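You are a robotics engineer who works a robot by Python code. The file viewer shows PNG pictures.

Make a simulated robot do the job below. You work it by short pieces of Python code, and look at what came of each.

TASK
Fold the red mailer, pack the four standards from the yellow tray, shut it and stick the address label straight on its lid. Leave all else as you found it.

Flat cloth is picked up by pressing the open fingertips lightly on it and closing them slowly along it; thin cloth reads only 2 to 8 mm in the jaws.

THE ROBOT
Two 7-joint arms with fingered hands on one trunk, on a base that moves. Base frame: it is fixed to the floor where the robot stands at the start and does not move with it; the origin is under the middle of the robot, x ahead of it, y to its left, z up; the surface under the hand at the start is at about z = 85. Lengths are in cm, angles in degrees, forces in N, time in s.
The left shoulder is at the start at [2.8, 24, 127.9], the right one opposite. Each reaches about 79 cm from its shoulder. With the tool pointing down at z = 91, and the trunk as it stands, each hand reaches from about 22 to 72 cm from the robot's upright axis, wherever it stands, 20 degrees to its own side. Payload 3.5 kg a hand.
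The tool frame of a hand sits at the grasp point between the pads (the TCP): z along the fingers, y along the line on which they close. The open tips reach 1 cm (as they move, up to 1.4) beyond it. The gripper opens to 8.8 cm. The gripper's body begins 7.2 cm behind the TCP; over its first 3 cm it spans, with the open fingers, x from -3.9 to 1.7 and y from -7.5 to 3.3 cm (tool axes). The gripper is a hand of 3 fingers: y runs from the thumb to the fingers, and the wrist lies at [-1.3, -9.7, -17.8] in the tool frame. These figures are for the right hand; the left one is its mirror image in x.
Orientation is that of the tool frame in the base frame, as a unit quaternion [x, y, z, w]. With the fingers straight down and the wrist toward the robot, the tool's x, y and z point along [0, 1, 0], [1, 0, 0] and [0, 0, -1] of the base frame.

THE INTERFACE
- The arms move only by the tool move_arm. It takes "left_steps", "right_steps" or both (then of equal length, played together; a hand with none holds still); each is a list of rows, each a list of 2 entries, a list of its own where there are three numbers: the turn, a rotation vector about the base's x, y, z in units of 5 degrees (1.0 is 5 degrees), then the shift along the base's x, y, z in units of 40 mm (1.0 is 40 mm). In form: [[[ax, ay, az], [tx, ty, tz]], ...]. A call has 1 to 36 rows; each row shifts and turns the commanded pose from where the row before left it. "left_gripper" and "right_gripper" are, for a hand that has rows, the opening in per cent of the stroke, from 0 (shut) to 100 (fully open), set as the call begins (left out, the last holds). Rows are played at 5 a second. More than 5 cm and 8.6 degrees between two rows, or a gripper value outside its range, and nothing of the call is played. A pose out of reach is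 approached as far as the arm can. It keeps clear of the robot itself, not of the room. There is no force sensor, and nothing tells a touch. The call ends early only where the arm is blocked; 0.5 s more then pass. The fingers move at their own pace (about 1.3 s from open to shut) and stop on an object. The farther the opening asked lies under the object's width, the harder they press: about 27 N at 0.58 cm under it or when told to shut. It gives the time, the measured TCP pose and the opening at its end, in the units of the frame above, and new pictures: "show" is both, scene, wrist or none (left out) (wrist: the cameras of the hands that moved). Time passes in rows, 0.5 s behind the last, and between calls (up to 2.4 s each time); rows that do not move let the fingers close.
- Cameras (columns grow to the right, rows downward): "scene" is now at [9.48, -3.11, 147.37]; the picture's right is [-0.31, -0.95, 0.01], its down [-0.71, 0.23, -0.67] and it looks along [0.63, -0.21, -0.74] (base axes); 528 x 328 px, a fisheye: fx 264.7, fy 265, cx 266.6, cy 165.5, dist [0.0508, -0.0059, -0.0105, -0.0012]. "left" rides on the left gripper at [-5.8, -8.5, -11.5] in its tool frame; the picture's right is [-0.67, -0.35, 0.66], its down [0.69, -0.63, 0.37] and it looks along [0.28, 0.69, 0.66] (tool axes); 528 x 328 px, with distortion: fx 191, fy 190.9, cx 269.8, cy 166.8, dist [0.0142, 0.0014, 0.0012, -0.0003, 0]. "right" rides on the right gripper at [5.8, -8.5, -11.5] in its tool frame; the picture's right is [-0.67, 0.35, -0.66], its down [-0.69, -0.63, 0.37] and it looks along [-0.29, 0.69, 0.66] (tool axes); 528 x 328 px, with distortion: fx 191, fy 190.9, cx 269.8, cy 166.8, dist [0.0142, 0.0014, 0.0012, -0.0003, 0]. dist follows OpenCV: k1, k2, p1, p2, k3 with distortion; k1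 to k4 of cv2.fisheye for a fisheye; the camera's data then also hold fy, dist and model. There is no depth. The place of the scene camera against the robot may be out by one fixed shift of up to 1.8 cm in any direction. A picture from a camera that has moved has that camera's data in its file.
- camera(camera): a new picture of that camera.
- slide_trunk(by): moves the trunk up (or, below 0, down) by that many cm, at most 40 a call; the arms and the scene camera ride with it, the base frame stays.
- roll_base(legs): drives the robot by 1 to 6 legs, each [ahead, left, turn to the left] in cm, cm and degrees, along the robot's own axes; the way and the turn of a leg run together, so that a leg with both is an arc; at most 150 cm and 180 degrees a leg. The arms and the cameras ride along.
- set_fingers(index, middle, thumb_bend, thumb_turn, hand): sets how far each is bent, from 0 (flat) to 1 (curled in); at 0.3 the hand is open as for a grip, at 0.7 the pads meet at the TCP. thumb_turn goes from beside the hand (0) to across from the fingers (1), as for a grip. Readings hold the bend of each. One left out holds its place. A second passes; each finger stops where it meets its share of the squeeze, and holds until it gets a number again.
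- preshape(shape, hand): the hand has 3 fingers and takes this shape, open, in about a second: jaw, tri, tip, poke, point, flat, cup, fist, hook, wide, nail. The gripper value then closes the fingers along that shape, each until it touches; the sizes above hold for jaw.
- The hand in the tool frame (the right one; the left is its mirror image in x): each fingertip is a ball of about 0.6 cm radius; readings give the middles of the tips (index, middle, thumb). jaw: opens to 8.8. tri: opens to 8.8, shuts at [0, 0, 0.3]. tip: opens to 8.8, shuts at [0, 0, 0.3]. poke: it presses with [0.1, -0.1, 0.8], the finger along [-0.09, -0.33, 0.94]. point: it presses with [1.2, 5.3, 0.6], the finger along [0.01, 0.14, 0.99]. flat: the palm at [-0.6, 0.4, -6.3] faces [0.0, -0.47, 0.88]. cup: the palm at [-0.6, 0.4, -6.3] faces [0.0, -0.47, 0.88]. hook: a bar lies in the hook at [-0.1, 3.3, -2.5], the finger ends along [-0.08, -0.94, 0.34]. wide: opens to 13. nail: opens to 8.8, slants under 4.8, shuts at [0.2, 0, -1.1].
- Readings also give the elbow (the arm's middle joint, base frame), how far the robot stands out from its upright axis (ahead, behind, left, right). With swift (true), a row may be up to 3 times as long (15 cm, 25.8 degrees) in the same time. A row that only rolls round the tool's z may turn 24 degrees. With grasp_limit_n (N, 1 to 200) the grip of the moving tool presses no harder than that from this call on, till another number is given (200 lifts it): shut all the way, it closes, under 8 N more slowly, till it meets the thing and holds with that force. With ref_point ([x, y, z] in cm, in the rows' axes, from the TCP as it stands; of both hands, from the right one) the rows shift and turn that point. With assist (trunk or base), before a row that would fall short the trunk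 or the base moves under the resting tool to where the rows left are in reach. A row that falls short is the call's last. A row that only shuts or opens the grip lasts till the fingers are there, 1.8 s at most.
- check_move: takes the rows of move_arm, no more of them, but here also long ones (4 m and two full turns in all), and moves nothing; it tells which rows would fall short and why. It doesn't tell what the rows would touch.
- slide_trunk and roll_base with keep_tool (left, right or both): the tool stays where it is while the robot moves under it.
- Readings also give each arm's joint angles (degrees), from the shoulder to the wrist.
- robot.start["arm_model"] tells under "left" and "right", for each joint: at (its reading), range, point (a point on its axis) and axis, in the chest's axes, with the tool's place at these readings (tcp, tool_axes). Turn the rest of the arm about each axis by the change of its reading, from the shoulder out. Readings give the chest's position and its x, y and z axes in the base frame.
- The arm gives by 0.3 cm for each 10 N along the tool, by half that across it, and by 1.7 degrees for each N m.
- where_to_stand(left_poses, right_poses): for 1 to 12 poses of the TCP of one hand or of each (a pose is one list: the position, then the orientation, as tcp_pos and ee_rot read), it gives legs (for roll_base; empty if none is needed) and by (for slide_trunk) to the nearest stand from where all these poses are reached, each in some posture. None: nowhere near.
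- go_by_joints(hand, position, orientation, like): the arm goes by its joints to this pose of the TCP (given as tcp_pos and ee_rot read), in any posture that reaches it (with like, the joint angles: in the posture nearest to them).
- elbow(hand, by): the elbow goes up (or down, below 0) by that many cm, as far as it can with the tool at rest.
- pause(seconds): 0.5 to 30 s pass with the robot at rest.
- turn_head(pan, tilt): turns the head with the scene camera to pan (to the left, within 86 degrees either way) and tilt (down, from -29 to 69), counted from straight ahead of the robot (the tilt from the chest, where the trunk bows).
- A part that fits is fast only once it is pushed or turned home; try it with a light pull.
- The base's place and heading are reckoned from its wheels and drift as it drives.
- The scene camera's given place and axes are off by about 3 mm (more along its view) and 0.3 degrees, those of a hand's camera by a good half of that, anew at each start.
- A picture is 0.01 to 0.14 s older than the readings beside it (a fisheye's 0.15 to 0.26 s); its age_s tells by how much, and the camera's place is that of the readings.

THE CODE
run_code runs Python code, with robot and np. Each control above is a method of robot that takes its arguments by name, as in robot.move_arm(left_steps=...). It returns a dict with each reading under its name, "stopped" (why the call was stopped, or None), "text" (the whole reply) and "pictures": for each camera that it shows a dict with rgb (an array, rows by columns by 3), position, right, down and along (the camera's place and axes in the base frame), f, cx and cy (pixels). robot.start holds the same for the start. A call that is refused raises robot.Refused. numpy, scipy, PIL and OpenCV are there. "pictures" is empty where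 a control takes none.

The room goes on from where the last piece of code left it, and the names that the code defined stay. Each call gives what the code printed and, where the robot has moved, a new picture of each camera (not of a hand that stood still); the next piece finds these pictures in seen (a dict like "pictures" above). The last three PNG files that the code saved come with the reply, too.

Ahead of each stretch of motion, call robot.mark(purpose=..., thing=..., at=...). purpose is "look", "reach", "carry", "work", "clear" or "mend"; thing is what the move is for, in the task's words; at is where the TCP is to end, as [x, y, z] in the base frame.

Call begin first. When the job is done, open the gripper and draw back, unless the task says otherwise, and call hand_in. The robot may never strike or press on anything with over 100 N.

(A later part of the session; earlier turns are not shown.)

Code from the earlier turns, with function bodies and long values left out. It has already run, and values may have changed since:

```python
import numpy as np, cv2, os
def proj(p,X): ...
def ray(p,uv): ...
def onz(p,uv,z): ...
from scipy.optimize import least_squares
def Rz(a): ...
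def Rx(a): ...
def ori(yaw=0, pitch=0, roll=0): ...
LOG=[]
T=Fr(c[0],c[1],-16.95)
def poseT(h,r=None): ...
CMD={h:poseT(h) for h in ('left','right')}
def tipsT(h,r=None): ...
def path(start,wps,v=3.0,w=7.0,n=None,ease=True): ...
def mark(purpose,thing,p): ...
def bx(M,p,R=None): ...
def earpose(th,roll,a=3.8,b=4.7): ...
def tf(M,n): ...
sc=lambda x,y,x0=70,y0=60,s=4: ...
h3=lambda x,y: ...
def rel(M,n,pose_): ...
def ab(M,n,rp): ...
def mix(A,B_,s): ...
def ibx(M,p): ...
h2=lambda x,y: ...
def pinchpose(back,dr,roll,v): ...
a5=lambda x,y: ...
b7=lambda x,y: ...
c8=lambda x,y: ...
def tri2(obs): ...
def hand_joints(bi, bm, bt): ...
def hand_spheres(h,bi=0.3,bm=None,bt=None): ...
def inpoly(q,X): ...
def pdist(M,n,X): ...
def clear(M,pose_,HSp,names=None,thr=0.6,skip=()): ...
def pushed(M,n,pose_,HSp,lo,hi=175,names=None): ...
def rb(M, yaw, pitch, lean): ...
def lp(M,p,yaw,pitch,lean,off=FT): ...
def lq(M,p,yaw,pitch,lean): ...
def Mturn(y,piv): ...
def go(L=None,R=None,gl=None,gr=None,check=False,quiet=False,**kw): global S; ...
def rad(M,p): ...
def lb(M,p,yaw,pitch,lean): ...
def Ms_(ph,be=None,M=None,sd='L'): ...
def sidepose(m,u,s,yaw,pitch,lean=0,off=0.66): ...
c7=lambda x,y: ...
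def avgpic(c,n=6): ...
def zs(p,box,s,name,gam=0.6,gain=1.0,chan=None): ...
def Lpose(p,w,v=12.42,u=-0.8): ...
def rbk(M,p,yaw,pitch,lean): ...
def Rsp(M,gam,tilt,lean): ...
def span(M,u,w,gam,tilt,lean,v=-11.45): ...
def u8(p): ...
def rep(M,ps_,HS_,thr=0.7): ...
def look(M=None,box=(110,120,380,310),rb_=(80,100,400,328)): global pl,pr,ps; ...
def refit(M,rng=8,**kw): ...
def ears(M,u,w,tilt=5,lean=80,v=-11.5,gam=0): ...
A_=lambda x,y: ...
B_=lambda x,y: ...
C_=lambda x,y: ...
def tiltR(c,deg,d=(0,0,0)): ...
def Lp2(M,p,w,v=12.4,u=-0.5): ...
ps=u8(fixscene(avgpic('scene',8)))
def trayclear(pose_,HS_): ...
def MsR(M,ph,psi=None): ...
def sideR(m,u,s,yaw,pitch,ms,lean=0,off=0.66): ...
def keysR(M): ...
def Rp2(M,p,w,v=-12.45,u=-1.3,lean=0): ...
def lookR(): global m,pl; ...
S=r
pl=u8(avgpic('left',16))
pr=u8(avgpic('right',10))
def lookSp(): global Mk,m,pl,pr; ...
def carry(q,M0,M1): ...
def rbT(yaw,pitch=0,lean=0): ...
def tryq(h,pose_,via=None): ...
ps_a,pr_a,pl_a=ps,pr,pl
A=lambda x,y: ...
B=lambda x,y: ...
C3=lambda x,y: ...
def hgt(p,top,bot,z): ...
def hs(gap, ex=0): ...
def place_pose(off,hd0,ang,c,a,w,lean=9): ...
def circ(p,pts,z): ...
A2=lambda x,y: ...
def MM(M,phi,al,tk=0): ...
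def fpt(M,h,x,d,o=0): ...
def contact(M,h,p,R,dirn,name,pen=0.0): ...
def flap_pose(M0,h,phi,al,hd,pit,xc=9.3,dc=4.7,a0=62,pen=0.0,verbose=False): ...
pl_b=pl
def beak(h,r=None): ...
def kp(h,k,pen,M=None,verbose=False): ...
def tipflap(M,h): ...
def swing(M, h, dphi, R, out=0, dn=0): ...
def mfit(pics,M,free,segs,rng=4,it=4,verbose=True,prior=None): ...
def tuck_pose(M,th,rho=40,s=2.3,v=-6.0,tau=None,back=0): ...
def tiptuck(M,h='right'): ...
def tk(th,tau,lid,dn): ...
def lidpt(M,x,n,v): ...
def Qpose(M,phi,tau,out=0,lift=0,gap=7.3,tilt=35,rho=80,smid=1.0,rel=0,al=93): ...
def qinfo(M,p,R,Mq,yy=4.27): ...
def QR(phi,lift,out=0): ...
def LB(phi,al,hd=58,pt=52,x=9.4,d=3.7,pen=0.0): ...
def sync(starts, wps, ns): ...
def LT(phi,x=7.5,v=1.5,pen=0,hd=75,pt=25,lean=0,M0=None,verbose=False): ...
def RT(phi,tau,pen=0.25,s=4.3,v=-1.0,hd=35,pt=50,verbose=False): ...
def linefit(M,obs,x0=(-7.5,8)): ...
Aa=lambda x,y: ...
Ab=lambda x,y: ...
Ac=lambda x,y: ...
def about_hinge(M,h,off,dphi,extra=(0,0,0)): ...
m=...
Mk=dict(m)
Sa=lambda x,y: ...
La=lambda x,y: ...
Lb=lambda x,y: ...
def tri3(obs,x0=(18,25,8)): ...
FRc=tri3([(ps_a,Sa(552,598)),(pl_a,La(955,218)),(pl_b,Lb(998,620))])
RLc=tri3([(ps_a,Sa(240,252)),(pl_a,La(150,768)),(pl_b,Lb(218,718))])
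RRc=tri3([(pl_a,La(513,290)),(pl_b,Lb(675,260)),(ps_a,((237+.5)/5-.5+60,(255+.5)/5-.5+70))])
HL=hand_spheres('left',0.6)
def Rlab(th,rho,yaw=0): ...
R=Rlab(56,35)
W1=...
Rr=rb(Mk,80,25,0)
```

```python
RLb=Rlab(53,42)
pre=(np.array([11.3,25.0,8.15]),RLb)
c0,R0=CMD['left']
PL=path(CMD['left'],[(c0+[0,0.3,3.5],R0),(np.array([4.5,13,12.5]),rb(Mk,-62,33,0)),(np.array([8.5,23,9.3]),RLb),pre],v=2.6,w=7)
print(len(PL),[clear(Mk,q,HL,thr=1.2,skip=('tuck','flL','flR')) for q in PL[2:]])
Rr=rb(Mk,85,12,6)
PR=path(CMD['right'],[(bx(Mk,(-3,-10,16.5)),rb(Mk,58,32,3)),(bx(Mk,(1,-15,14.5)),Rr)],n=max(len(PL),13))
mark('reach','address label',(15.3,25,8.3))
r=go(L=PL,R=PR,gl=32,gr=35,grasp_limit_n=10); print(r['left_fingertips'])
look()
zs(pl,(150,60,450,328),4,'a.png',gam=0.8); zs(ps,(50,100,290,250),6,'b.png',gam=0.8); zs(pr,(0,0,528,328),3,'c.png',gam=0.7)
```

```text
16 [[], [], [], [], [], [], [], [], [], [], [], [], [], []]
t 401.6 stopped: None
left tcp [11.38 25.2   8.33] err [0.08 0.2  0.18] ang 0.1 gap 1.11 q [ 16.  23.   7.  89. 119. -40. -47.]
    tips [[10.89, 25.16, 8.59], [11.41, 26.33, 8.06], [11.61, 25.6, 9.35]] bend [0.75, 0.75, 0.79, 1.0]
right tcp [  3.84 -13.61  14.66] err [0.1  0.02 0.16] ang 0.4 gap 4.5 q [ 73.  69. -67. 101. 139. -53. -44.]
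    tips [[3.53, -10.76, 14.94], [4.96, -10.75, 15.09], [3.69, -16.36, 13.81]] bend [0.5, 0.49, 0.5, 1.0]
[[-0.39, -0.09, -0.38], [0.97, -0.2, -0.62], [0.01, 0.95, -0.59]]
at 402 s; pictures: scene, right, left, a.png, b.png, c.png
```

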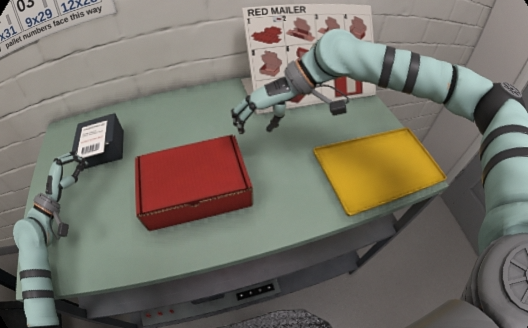

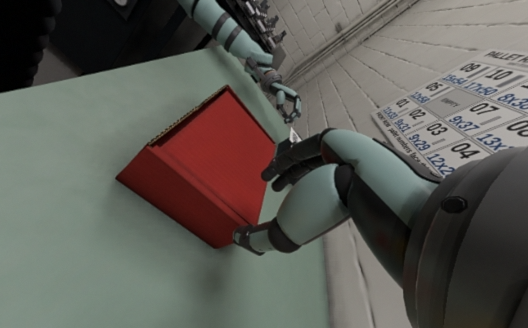

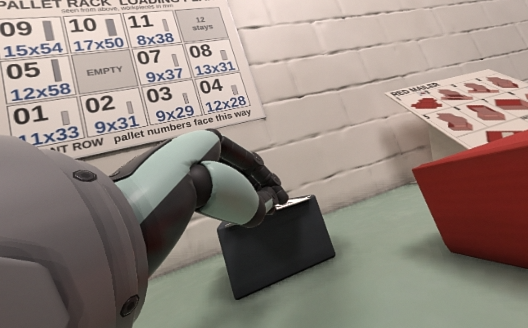

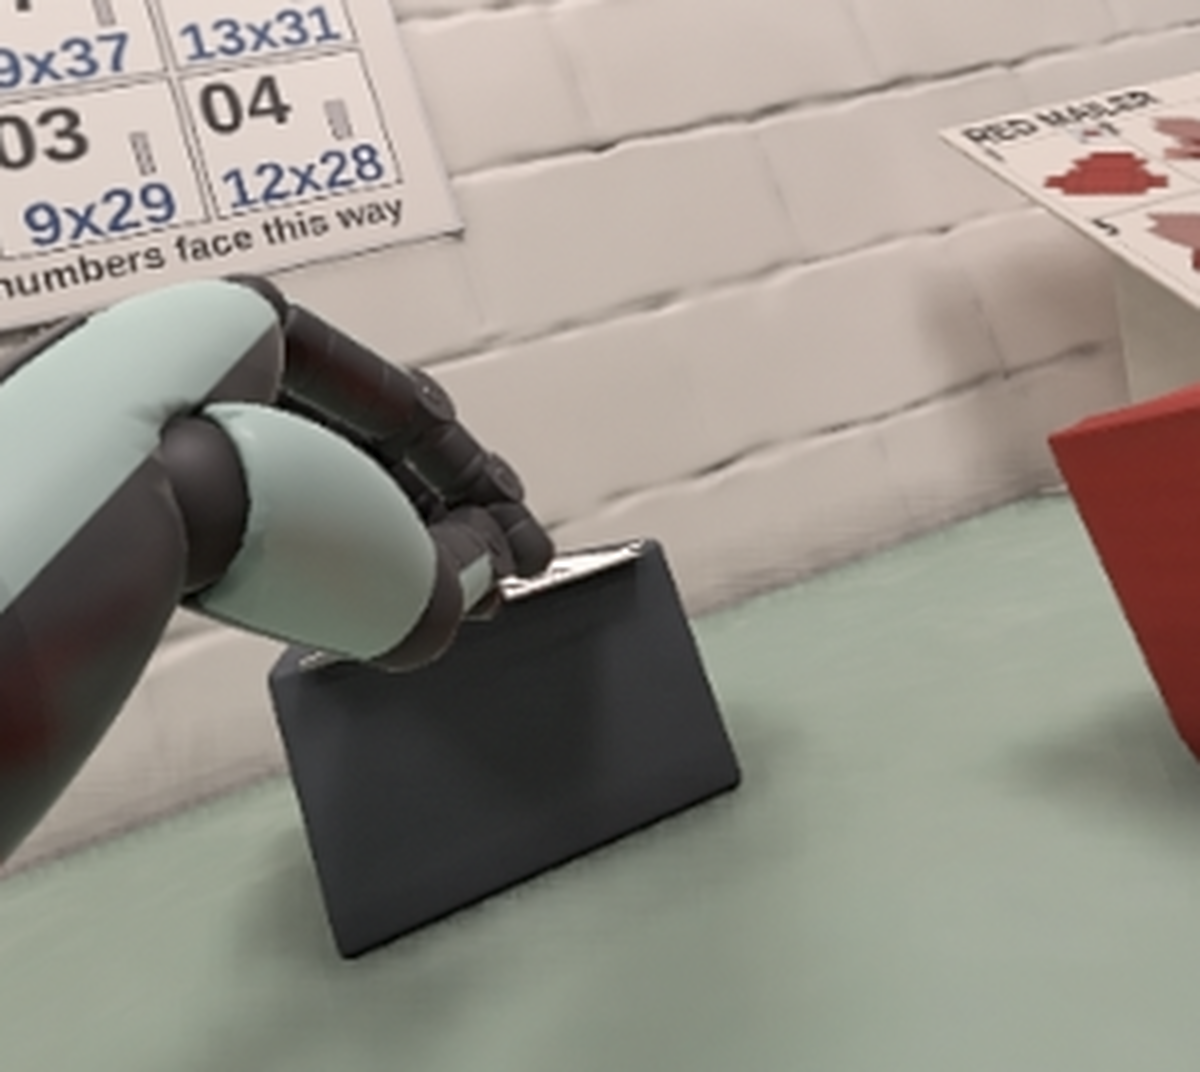

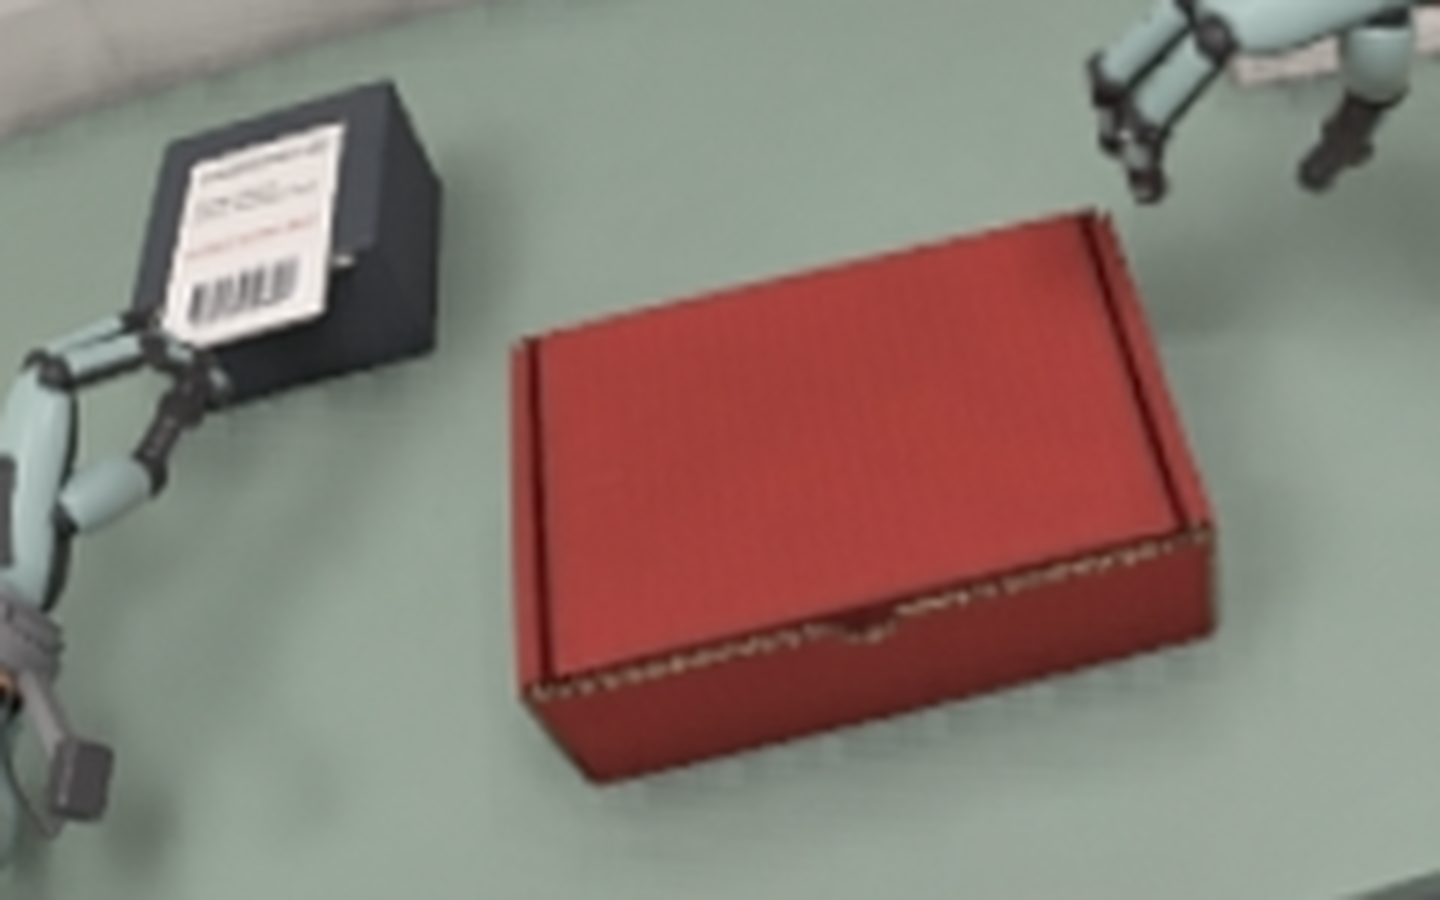

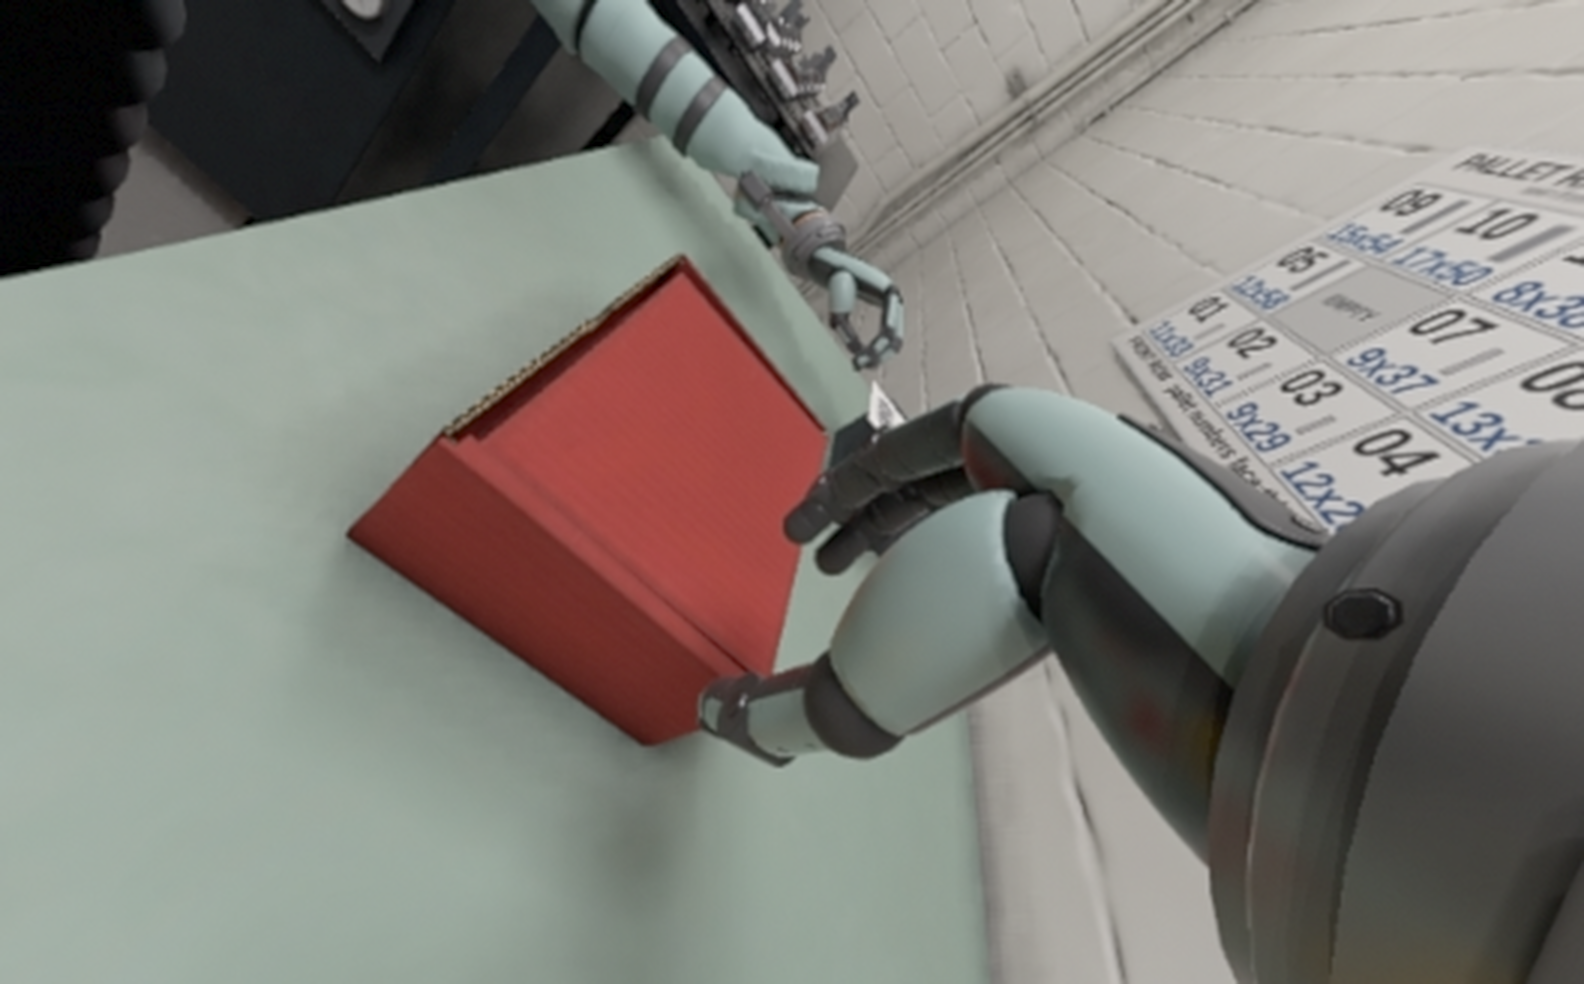

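```python
mark('mend','left fingers, to free them for the address label',CMD['left'][0])
r=go(L=[CMD['left']]*2,gl=65,grasp_limit_n=200); print(r['left_fingertips'])
look(); zs(pl,(150,60,450,328),4,'a.png',gam=0.8); zs(ps,(20,100,160,220),8,'b.png',gam=0.8)
```

```text
t 403.6 stopped: None
left tcp [11.36 25.2   8.34] err [0.06 0.2  0.19] ang 0.4 gap 5.85 q [ 16.  23.   7.  89. 119. -40. -47.]
    tips [[13.44, 24.63, 11.19], [14.2, 25.64, 10.57], [9.52, 25.14, 5.41]] bend [0.44, 0.44, 0.43, 1.0]
right tcp [  3.84 -13.61  14.66] err [0.1  0.02 0.16] ang 0.4 gap 4.5 q [ 73.  69. -67. 101. 139. -53. -44.]
    tips [[3.53, -10.76, 14.94], [4.96, -10.75, 15.09], [3.69, -16.36, 13.81]] bend [0.5, 0.49, 0.5, 1.0]
[[-0.44, 3.53, 0.33], [0.96, 3.49, 0.38], [0.14, -3.45, 0.27]]
at 404 s; pictures: scene, left, a.png, b.png
```

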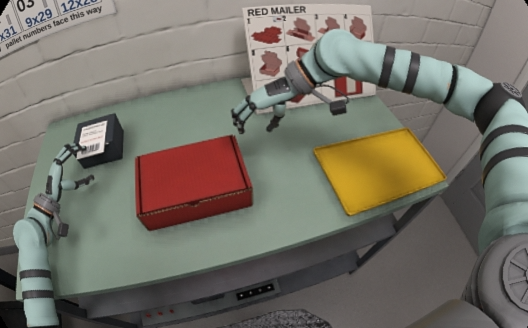

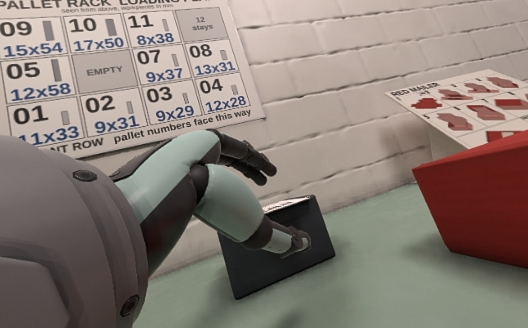

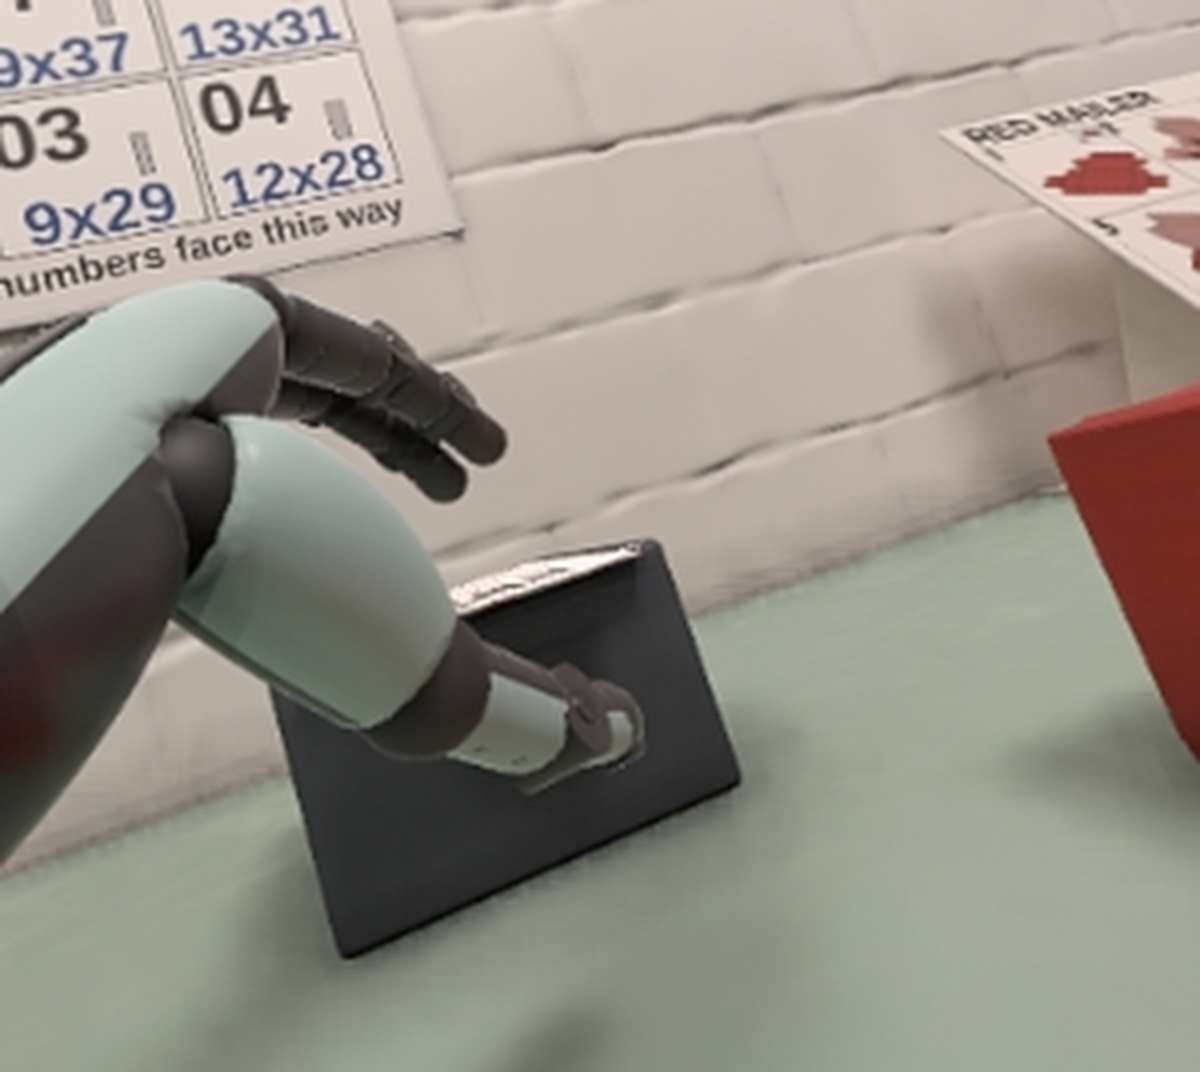

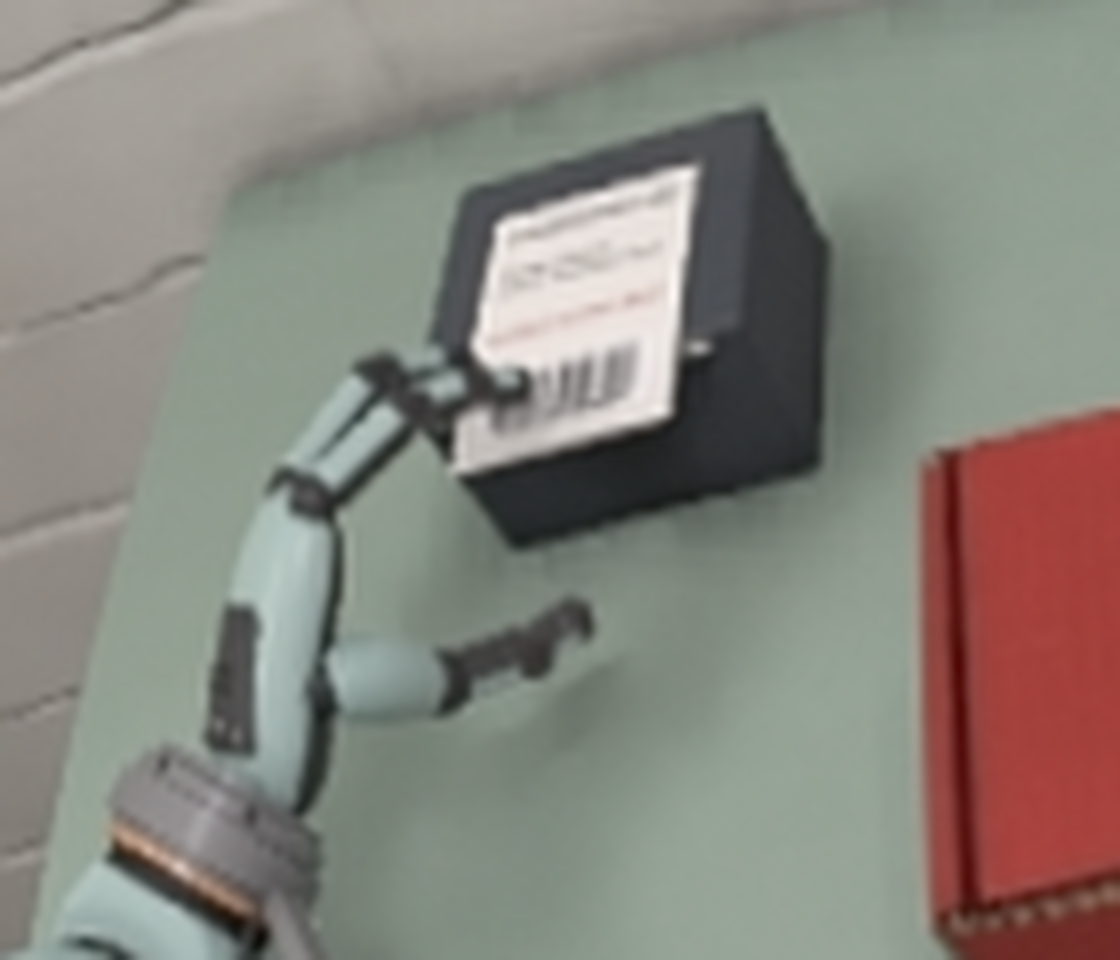

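```python
look()
from PIL import Image
Image.fromarray(pl['rgb']).resize((1056,656),Image.LANCZOS).save('pl.png')
Image.fromarray(ps['rgb']).resize((1056,656),Image.LANCZOS).save('ps.png')
print(CMD)
print({k:v for k,v in S.items() if k not in('pictures','text')})
```

```text
{'left': (array([11.3 , 25.  ,  8.15]), array([[ 0.53,  0.6 ,  0.59],
       [ 0.74, -0.  , -0.67],
       [-0.4 ,  0.8 , -0.45]])), 'right': (array([  3.74, -13.62,  14.5 ]), array([[-0.99,  0.06,  0.12],
       [ 0.08,  0.97,  0.21],
       [-0.1 ,  0.22, -0.97]]))}
{'stopped': None, 't': 403.6, 'left_tcp_pos': [71.2, -11.31, 93.34], 'left_ee_rot': [0.768, 0.366, -0.011, 0.525], 'left_finger_gap': 5.85, 'left_shape': 'jaw', 'left_bend': [0.44, 0.44, 0.43, 1.0], 'left_fingertips': [[-0.44, 3.53, 0.33], [0.96, 3.49, 0.38], [0.14, -3.45, 0.27]], 'left_joint angles': [16.1, 23.2, 6.8, 89.4, 119.0, -40.2, -46.6], 'left_elbow': [31.77, 11.64, 90.6], 'right_tcp_pos': [52.7, -46.24, 99.66], 'right_ee_rot': [0.181, 0.976, 0.101, 0.071], 'right_finger_gap': 4.5, 'right_shape': 'wide', 'right_bend': [0.5, 0.49, 0.5, 1.0], 'right_fingertips': [[0.52, 2.81, 0.3], [-0.92, 2.94, 0.33], [0.01, -2.88, 0.21]], 'right_joint angles': [73.2, 69.4, -67.0, 100.9, 139.0, -52.8, -43.6], 'right_elbow': [21.26, -70.47, 117.84], "left joints allow a turn about the tool's z of": [210.0, -10.0], 'trunk travel left (down, up)': [-25.2, 20.2], 'robot x, y, heading': [9.07, -18.56, -16.8], 'stands out': [61.3, 26.4, 43.2, 53.0], 'chest position': [9.73, -18.76, 117.48], 'chest axes': [[0.9515, -0.2859, -0.1137], [0.2878, 0.9577, 0.0001], [0.1089, -0.0328, 0.9935]], 'head pan, tilt': [-18.1, 46.3]}
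at 404 s; pictures: pl.png, ps.png
```

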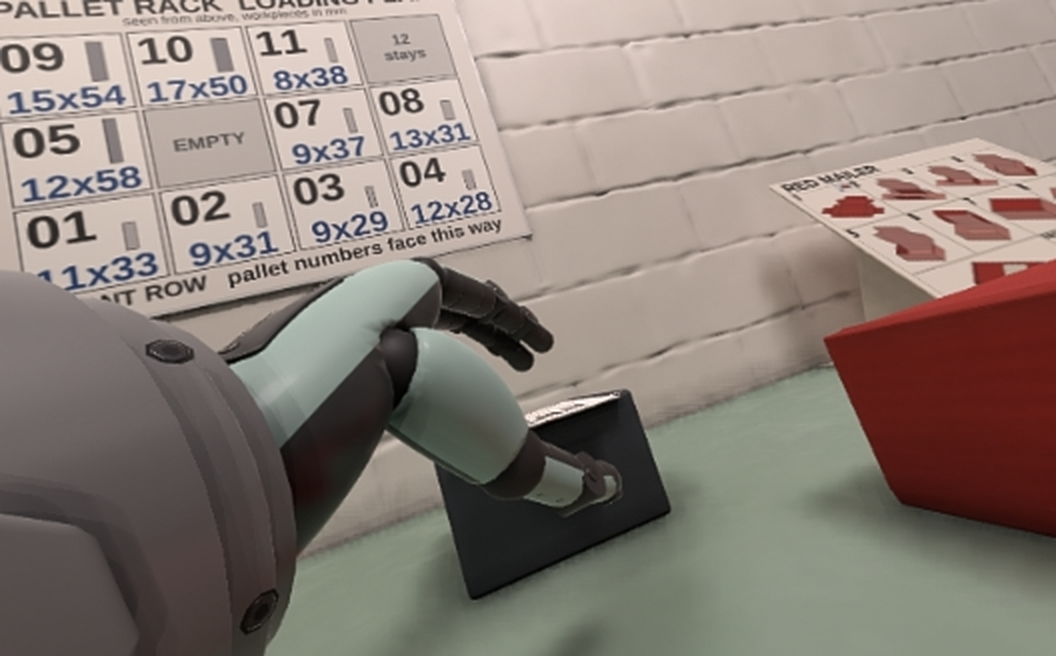

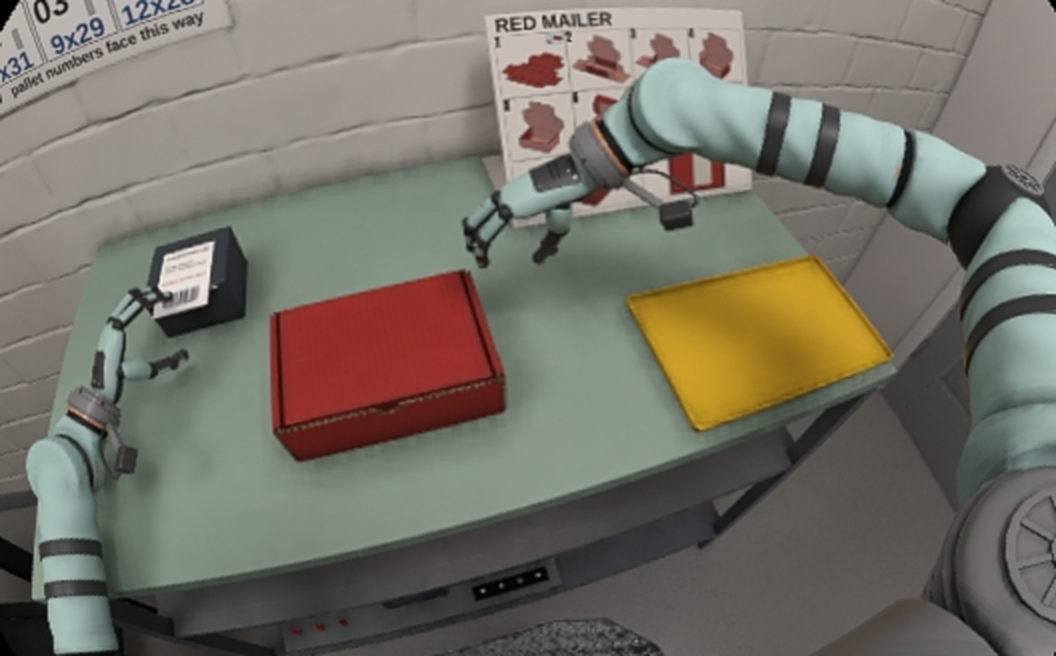

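```python
zs(pl,(250,180,330,230),12,'a.png',gam=0.8)
zs(ps,(60,105,135,175),12,'b.png',gam=0.8)
for w in (7.6,7.8,8.0,8.2):
    print(w,[ (proj(pl,T.w(q)).round(1).tolist(),proj(ps,T.w(q)).round(1).tolist()) for q in ((14.2,21.15,w),(25.65,21.15,w))])
print(tipsT('left'), poseT('left'))
print(T.l(pl['position']))
```

```text
7.6 [([312.3, 198.1], [103.6, 151.6]), ([283.1, 201.6], [107.9, 120.2])]
7.8 [([311.7, 196.1], [103.3, 151.0]), ([282.7, 200.4], [107.6, 119.6])]
8.0 [([311.0, 194.2], [102.9, 150.5]), ([282.3, 199.1], [107.3, 119.1])]
8.2 [([310.3, 192.2], [102.6, 149.9]), ([281.9, 197.9], [107.1, 118.5])]
[[13.44 24.63 11.19]
 [14.2  25.64 10.57]
 [ 9.52 25.14  5.41]] (array([11.36, 25.2 ,  8.34]), array([[ 0.54,  0.6 ,  0.59],
       [ 0.74, -0.01, -0.67],
       [-0.4 ,  0.8 , -0.45]]))
[-3.73 28.66  9.06]
at 404 s; pictures: a.png, b.png
```

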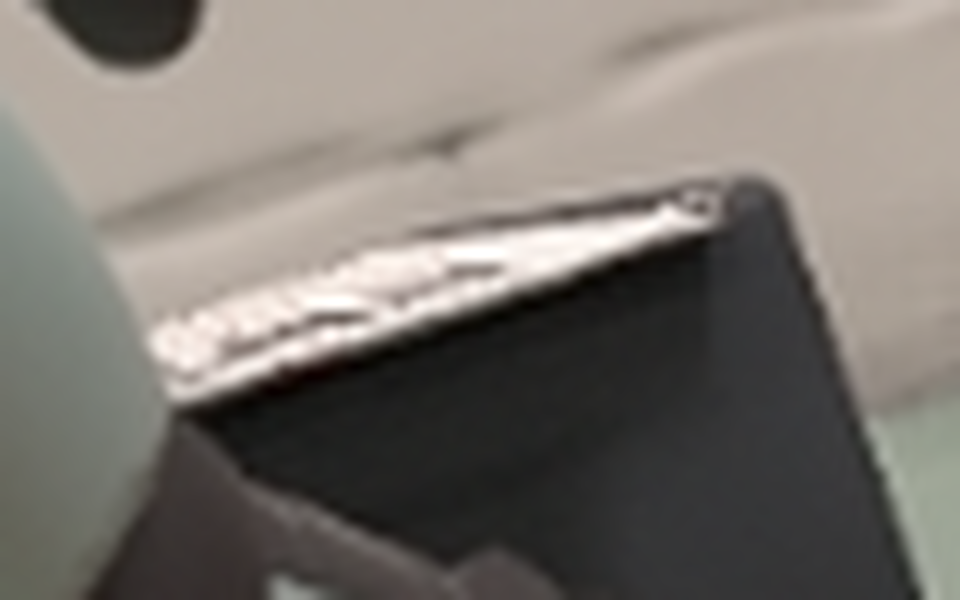

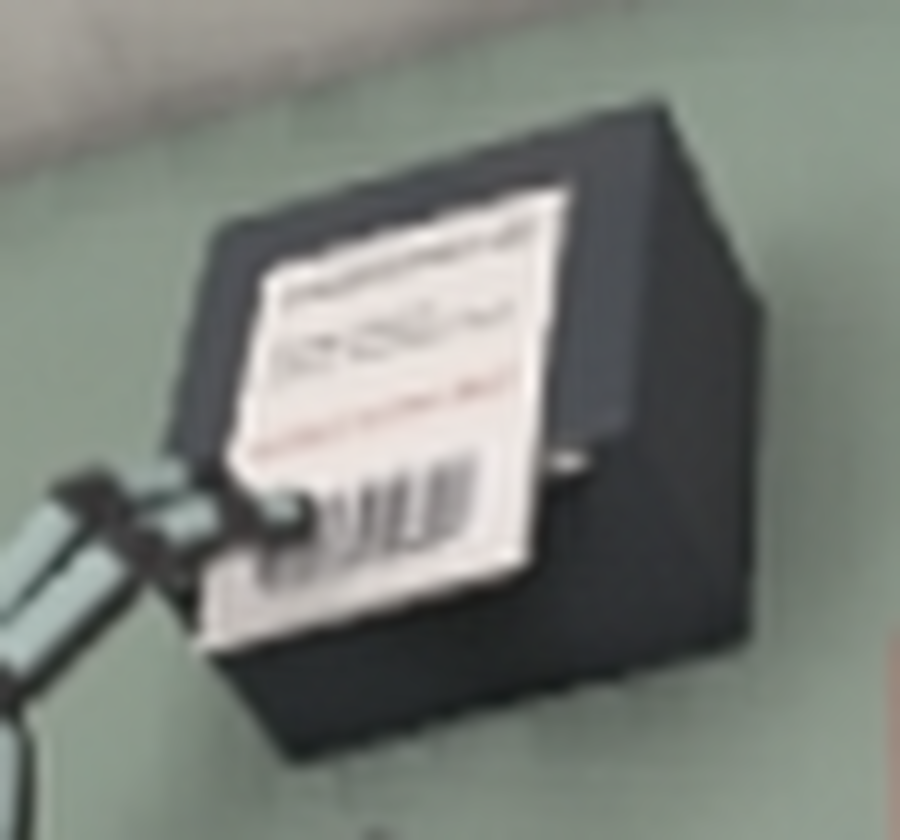

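```python
print('FR',tri3([(pl,sc(714,226,250,180,12)),(ps,sc(528,566,60,105,12))],(14,21,8)))
print('disp front right top',tri3([(pl,sc(770,185,250,180,12)),(ps,sc(632,430,60,105,12))],(17,19,8)))
for w in (7.5,7.7,7.9):
    print(w,[T.l(onz(ps,sc(x,y,60,105,12),85+w)).round(2) for x,y in ((528,566),(200,655),(570,185),(268,268))])
# front edge as seen from left cam
for x,y in ((180,403),(450,312),(714,226)):
    o=T.l(pl['position']); d=T.R.T@ray(pl,sc(x,y,250,180,12)) if np.ndim(ray(pl,sc(x,y,250,180,12)))==1 else None
    print(o+d*(14.2-o[0])/d[0])
RLb=Rlab(53,42)
for g in (5.85,2.8,1.5,0.1):
    n,C,r=hs(g) if False else hand_spheres('left',*(3*[0.3+(8.8-g)/8.8*0.4]))
    P=np.array([15.3,25,8.0])+C@RLb.T
    print(g,'max u',(P[:,0]+r).max().round(2),n[np.argmax(P[:,0]+r)],'min w',(P[:,2]-r).min().round(2),n[np.argmin(P[:,2]-r)])
    for nm in ('indexD','middleD','thumbD'):
        print('   ',nm,P[n==nm][0].round(2),P[n==nm][-1].round(2))
```

```text
FR (array([14.37, 21.39,  7.64]), 0.84)
disp front right top (array([17.63, 19.38,  7.57]), 0.89)
7.5 [array([14.27, 21.21,  7.5 ]), array([14.22, 28.88,  7.5 ]), array([25.96, 21.48,  7.5 ]), array([25.99, 29.24,  7.5 ])]
7.7 [array([14.05, 21.1 ,  7.7 ]), array([14.01, 28.74,  7.7 ]), array([25.7 , 21.36,  7.7 ]), array([25.73, 29.09,  7.7 ])]
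7.9 [array([13.84, 20.99,  7.9 ]), array([13.8 , 28.59,  7.9 ]), array([25.43, 21.25,  7.9 ]), array([25.46, 28.94,  7.9 ])]
[14.2  26.1   7.71]
[14.2  23.83  7.71]
[14.2  21.49  7.68]
5.85 max u 18.65 middleD min w 1.69 wrist
    indexD [16.33 25.28 11.49] [17.25 24.47 10.91]
    middleD [17.37 26.38 11.06] [18.05 25.46 10.32]
    thumbD [12.47 25.83  5.76] [13.3  24.89  5.14]
2.8 max u 17.75 middleD min w 1.69 wrist
    indexD [15.57 25.23 10.39] [16.37 24.45  9.68]
    middleD [16.51 26.36  9.89] [17.15 25.47  9.1 ]
    thumbD [13.32 25.78  6.81] [14.21 24.84  6.27]
1.5 max u 17.36 middleD min w 1.69 wrist
    indexD [15.25 25.21  9.93] [16.   24.44  9.15]
    middleD [16.15 26.35  9.38] [16.76 25.47  8.58]
    thumbD [13.69 25.76  7.26] [14.61 24.82  6.75]
0.1 max u 16.95 middleD min w 1.69 wrist
    indexD [14.9  25.19  9.42] [15.6  24.43  8.59]
    middleD [15.76 26.34  8.84] [16.35 25.47  8.02]
    thumbD [14.08 25.74  7.74] [15.03 24.8   7.27]
at 404 s; pictures: none, as the robot has not moved
```

```python
mark('reach','address label',(15.3,25,8.3))
r=go(L=path(CMD['left'],[((13.6,24.9,8.05),RLb),((15.25,24.85,8.1),RLb)],v=0.9),gl=32,show='both')
print(poseT('left')[0],tipsT('left'))
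pl=r['pictures']['left']; ps=r['pictures']['scene']
zs(pl,(225,150,365,240),7,'a.png',gam=0.8)
zs(ps,(55,105,135,180),11,'b.png',gam=0.8)
```

```text
t 405.2 stopped: None
left tcp [15.27 24.85  8.32] err [ 0.02 -0.    0.22] ang 0.3 gap 2.67 q [ 23.  22.   8.  80. 120. -42. -50.]
    tips [[16.3, 24.29, 9.88], [17.14, 25.17, 9.26], [14.28, 24.75, 6.67]] bend [0.58, 0.58, 0.58, 1.0]
right tcp [  3.85 -13.62  14.66] err [0.1  0.01 0.16] ang 0.4 gap 4.5 q [ 73.  70. -67. 101. 139. -53. -44.]
    tips [[3.53, -10.77, 14.94], [4.97, -10.76, 15.09], [3.7, -16.37, 13.81]] bend [0.5, 0.49, 0.5, 1.0]
[15.27 24.85  8.32] [[16.3  24.29  9.88]
 [17.14 25.17  9.26]
 [14.28 24.75  6.67]]
at 405 s; pictures: scene, left, a.png, b.png
```

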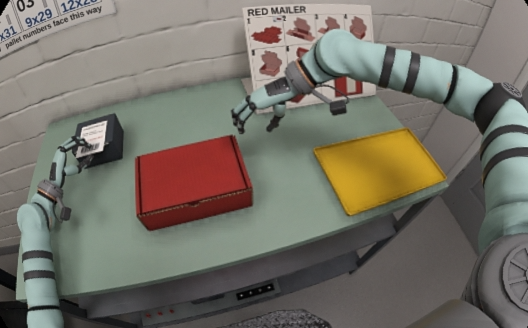

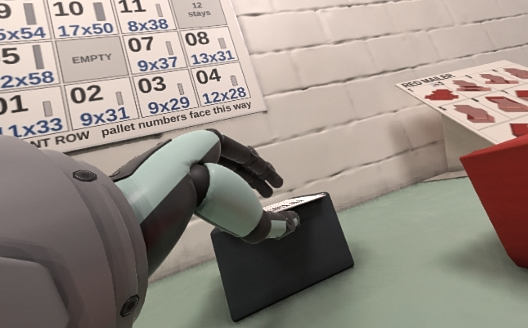

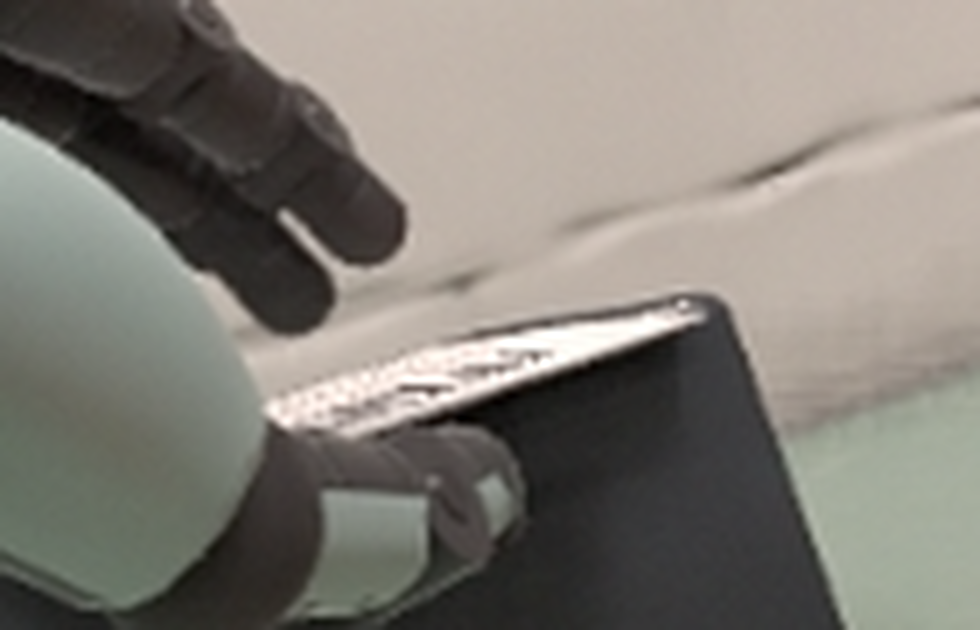

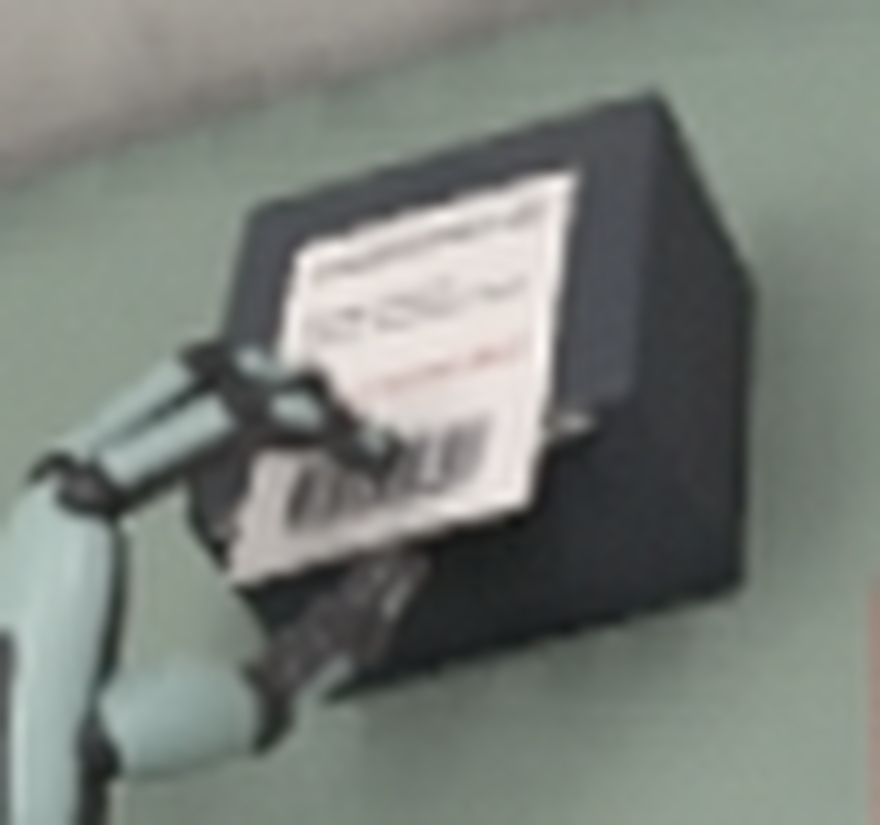

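```python
mark('reach','address label',(15.3,24.9,8.3))
r=go(L=[CMD['left']],gl=0,grasp_limit_n=9,show='both')
print(r['text'][:300])
pl=r['pictures']['left']; ps=r['pictures']['scene']
zs(pl,(225,150,365,240),7,'a.png',gam=0.8)
zs(ps,(55,105,135,180),11,'b.png',gam=0.8)
```

```text
t 407.2 stopped: None
left tcp [15.28 24.81  8.36] err [ 0.03 -0.04  0.26] ang 0.4 gap 0.4 q [ 23.  22.   8.  80. 120. -42. -50.]
    tips [[15.27, 24.28, 8.62], [16.52, 25.26, 8.44], [15.01, 24.68, 7.66]] bend [0.72, 0.68, 0.67, 1.0]
right tcp [  3.81 -13.67  14.62] err [ 0.07 -0.05  0.12] ang 0.3 gap 4.5 q [ 74.  69. -67. 101. 139. -53. -43.]
    tips [[3.49, -10.83, 14.88], [4.93, -10.81, 15.03], [3.66, -16.43, 13.79]] bend [0.5, 0.49, 0.5, 1.0]
t: 407.2
left_tcp_pos: [74.84, -12.83, 93.36]
left_ee_rot: [0.767, 0.366, -0.009, 0.527]
left_finger_gap: 0.4
left_shape: jaw
left_bend: [0.72, 0.68, 0.67, 1.0]
left_fingertips: [[-0.5, 0.2, 0.23], [0.97, 0.8, 0.4], [0.04, -0.72, 0.23]]
left_joint angles: [23.4, 21.9, 7.5, 79.8, 120.4, -42.5, -49.7]
at 407 s; pictures: scene, left, a.png, b.png
```

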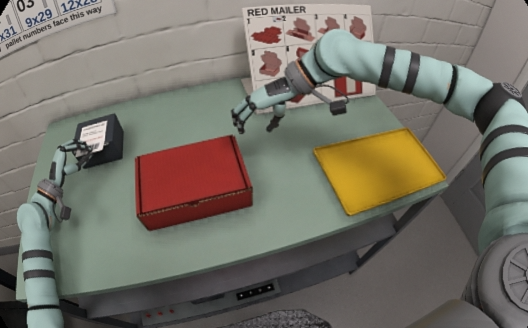

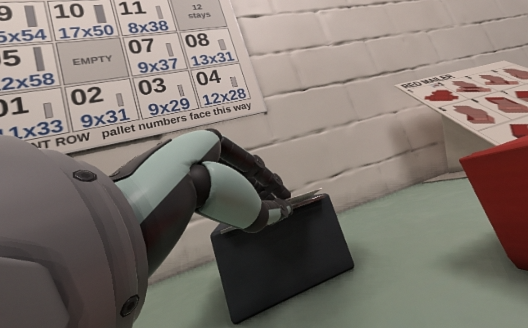

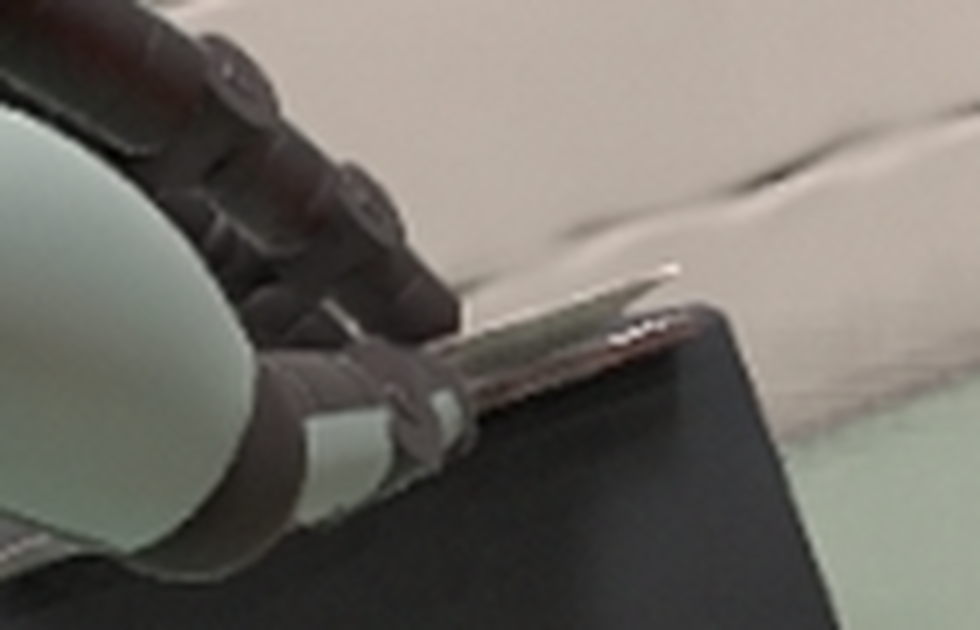

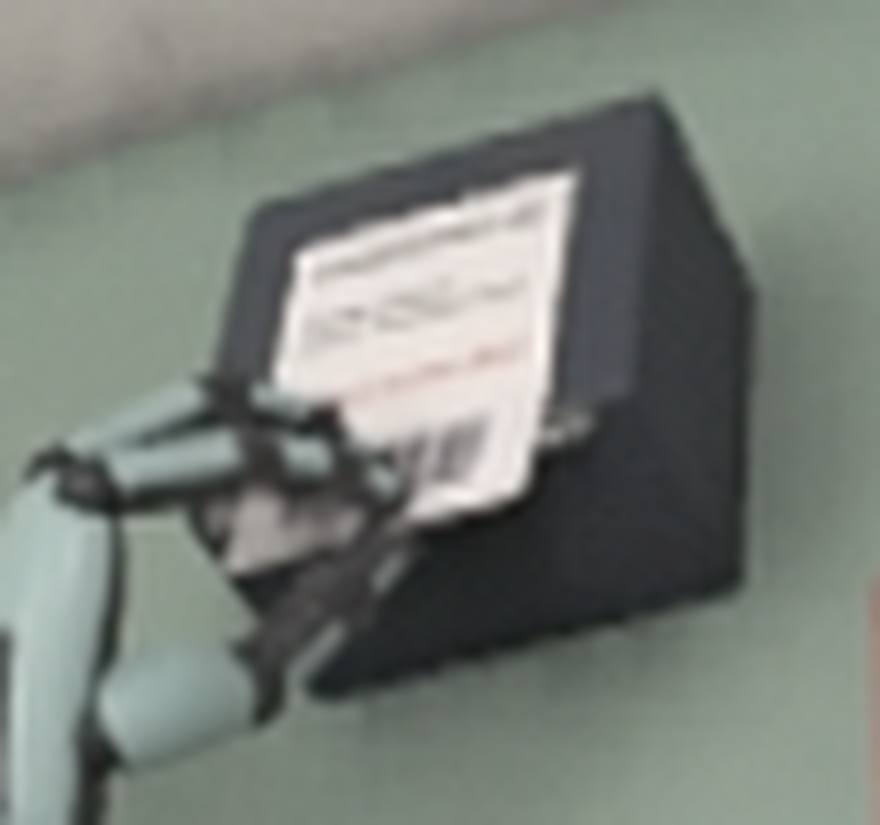

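```python
mark('work','address label',(17.4,24.9,12.9))
r=go(L=path(CMD['left'],[((15.8,24.85,9.6),RLb),((17.35,24.9,12.6),RLb)],v=0.6),show='both')
pl=r['pictures']['left']; ps=r['pictures']['scene']
zs(pl,(200,150,380,300),6,'a.png',gam=0.8)
zs(ps,(50,100,135,180),11,'b.png',gam=0.8)
```

```text
t 409.6 stopped: None
left tcp [17.42 24.85 12.82] err [ 0.07 -0.05  0.22] ang 0.3 gap 0.27 q [ 28.  26.   4.  81. 116. -38. -41.]
    tips [[17.41, 24.33, 13.08], [18.18, 25.38, 12.59], [17.06, 24.58, 12.17]] bend [0.71, 0.71, 0.68, 1.0]
right tcp [  3.84 -13.65  14.67] err [ 0.09 -0.03  0.17] ang 0.3 gap 4.5 q [ 74.  70. -67. 101. 139. -53. -43.]
    tips [[3.51, -10.81, 14.93], [4.95, -10.79, 15.08], [3.69, -16.41, 13.84]] bend [0.5, 0.49, 0.5, 1.0]
at 410 s; pictures: scene, left, a.png, b.png
```

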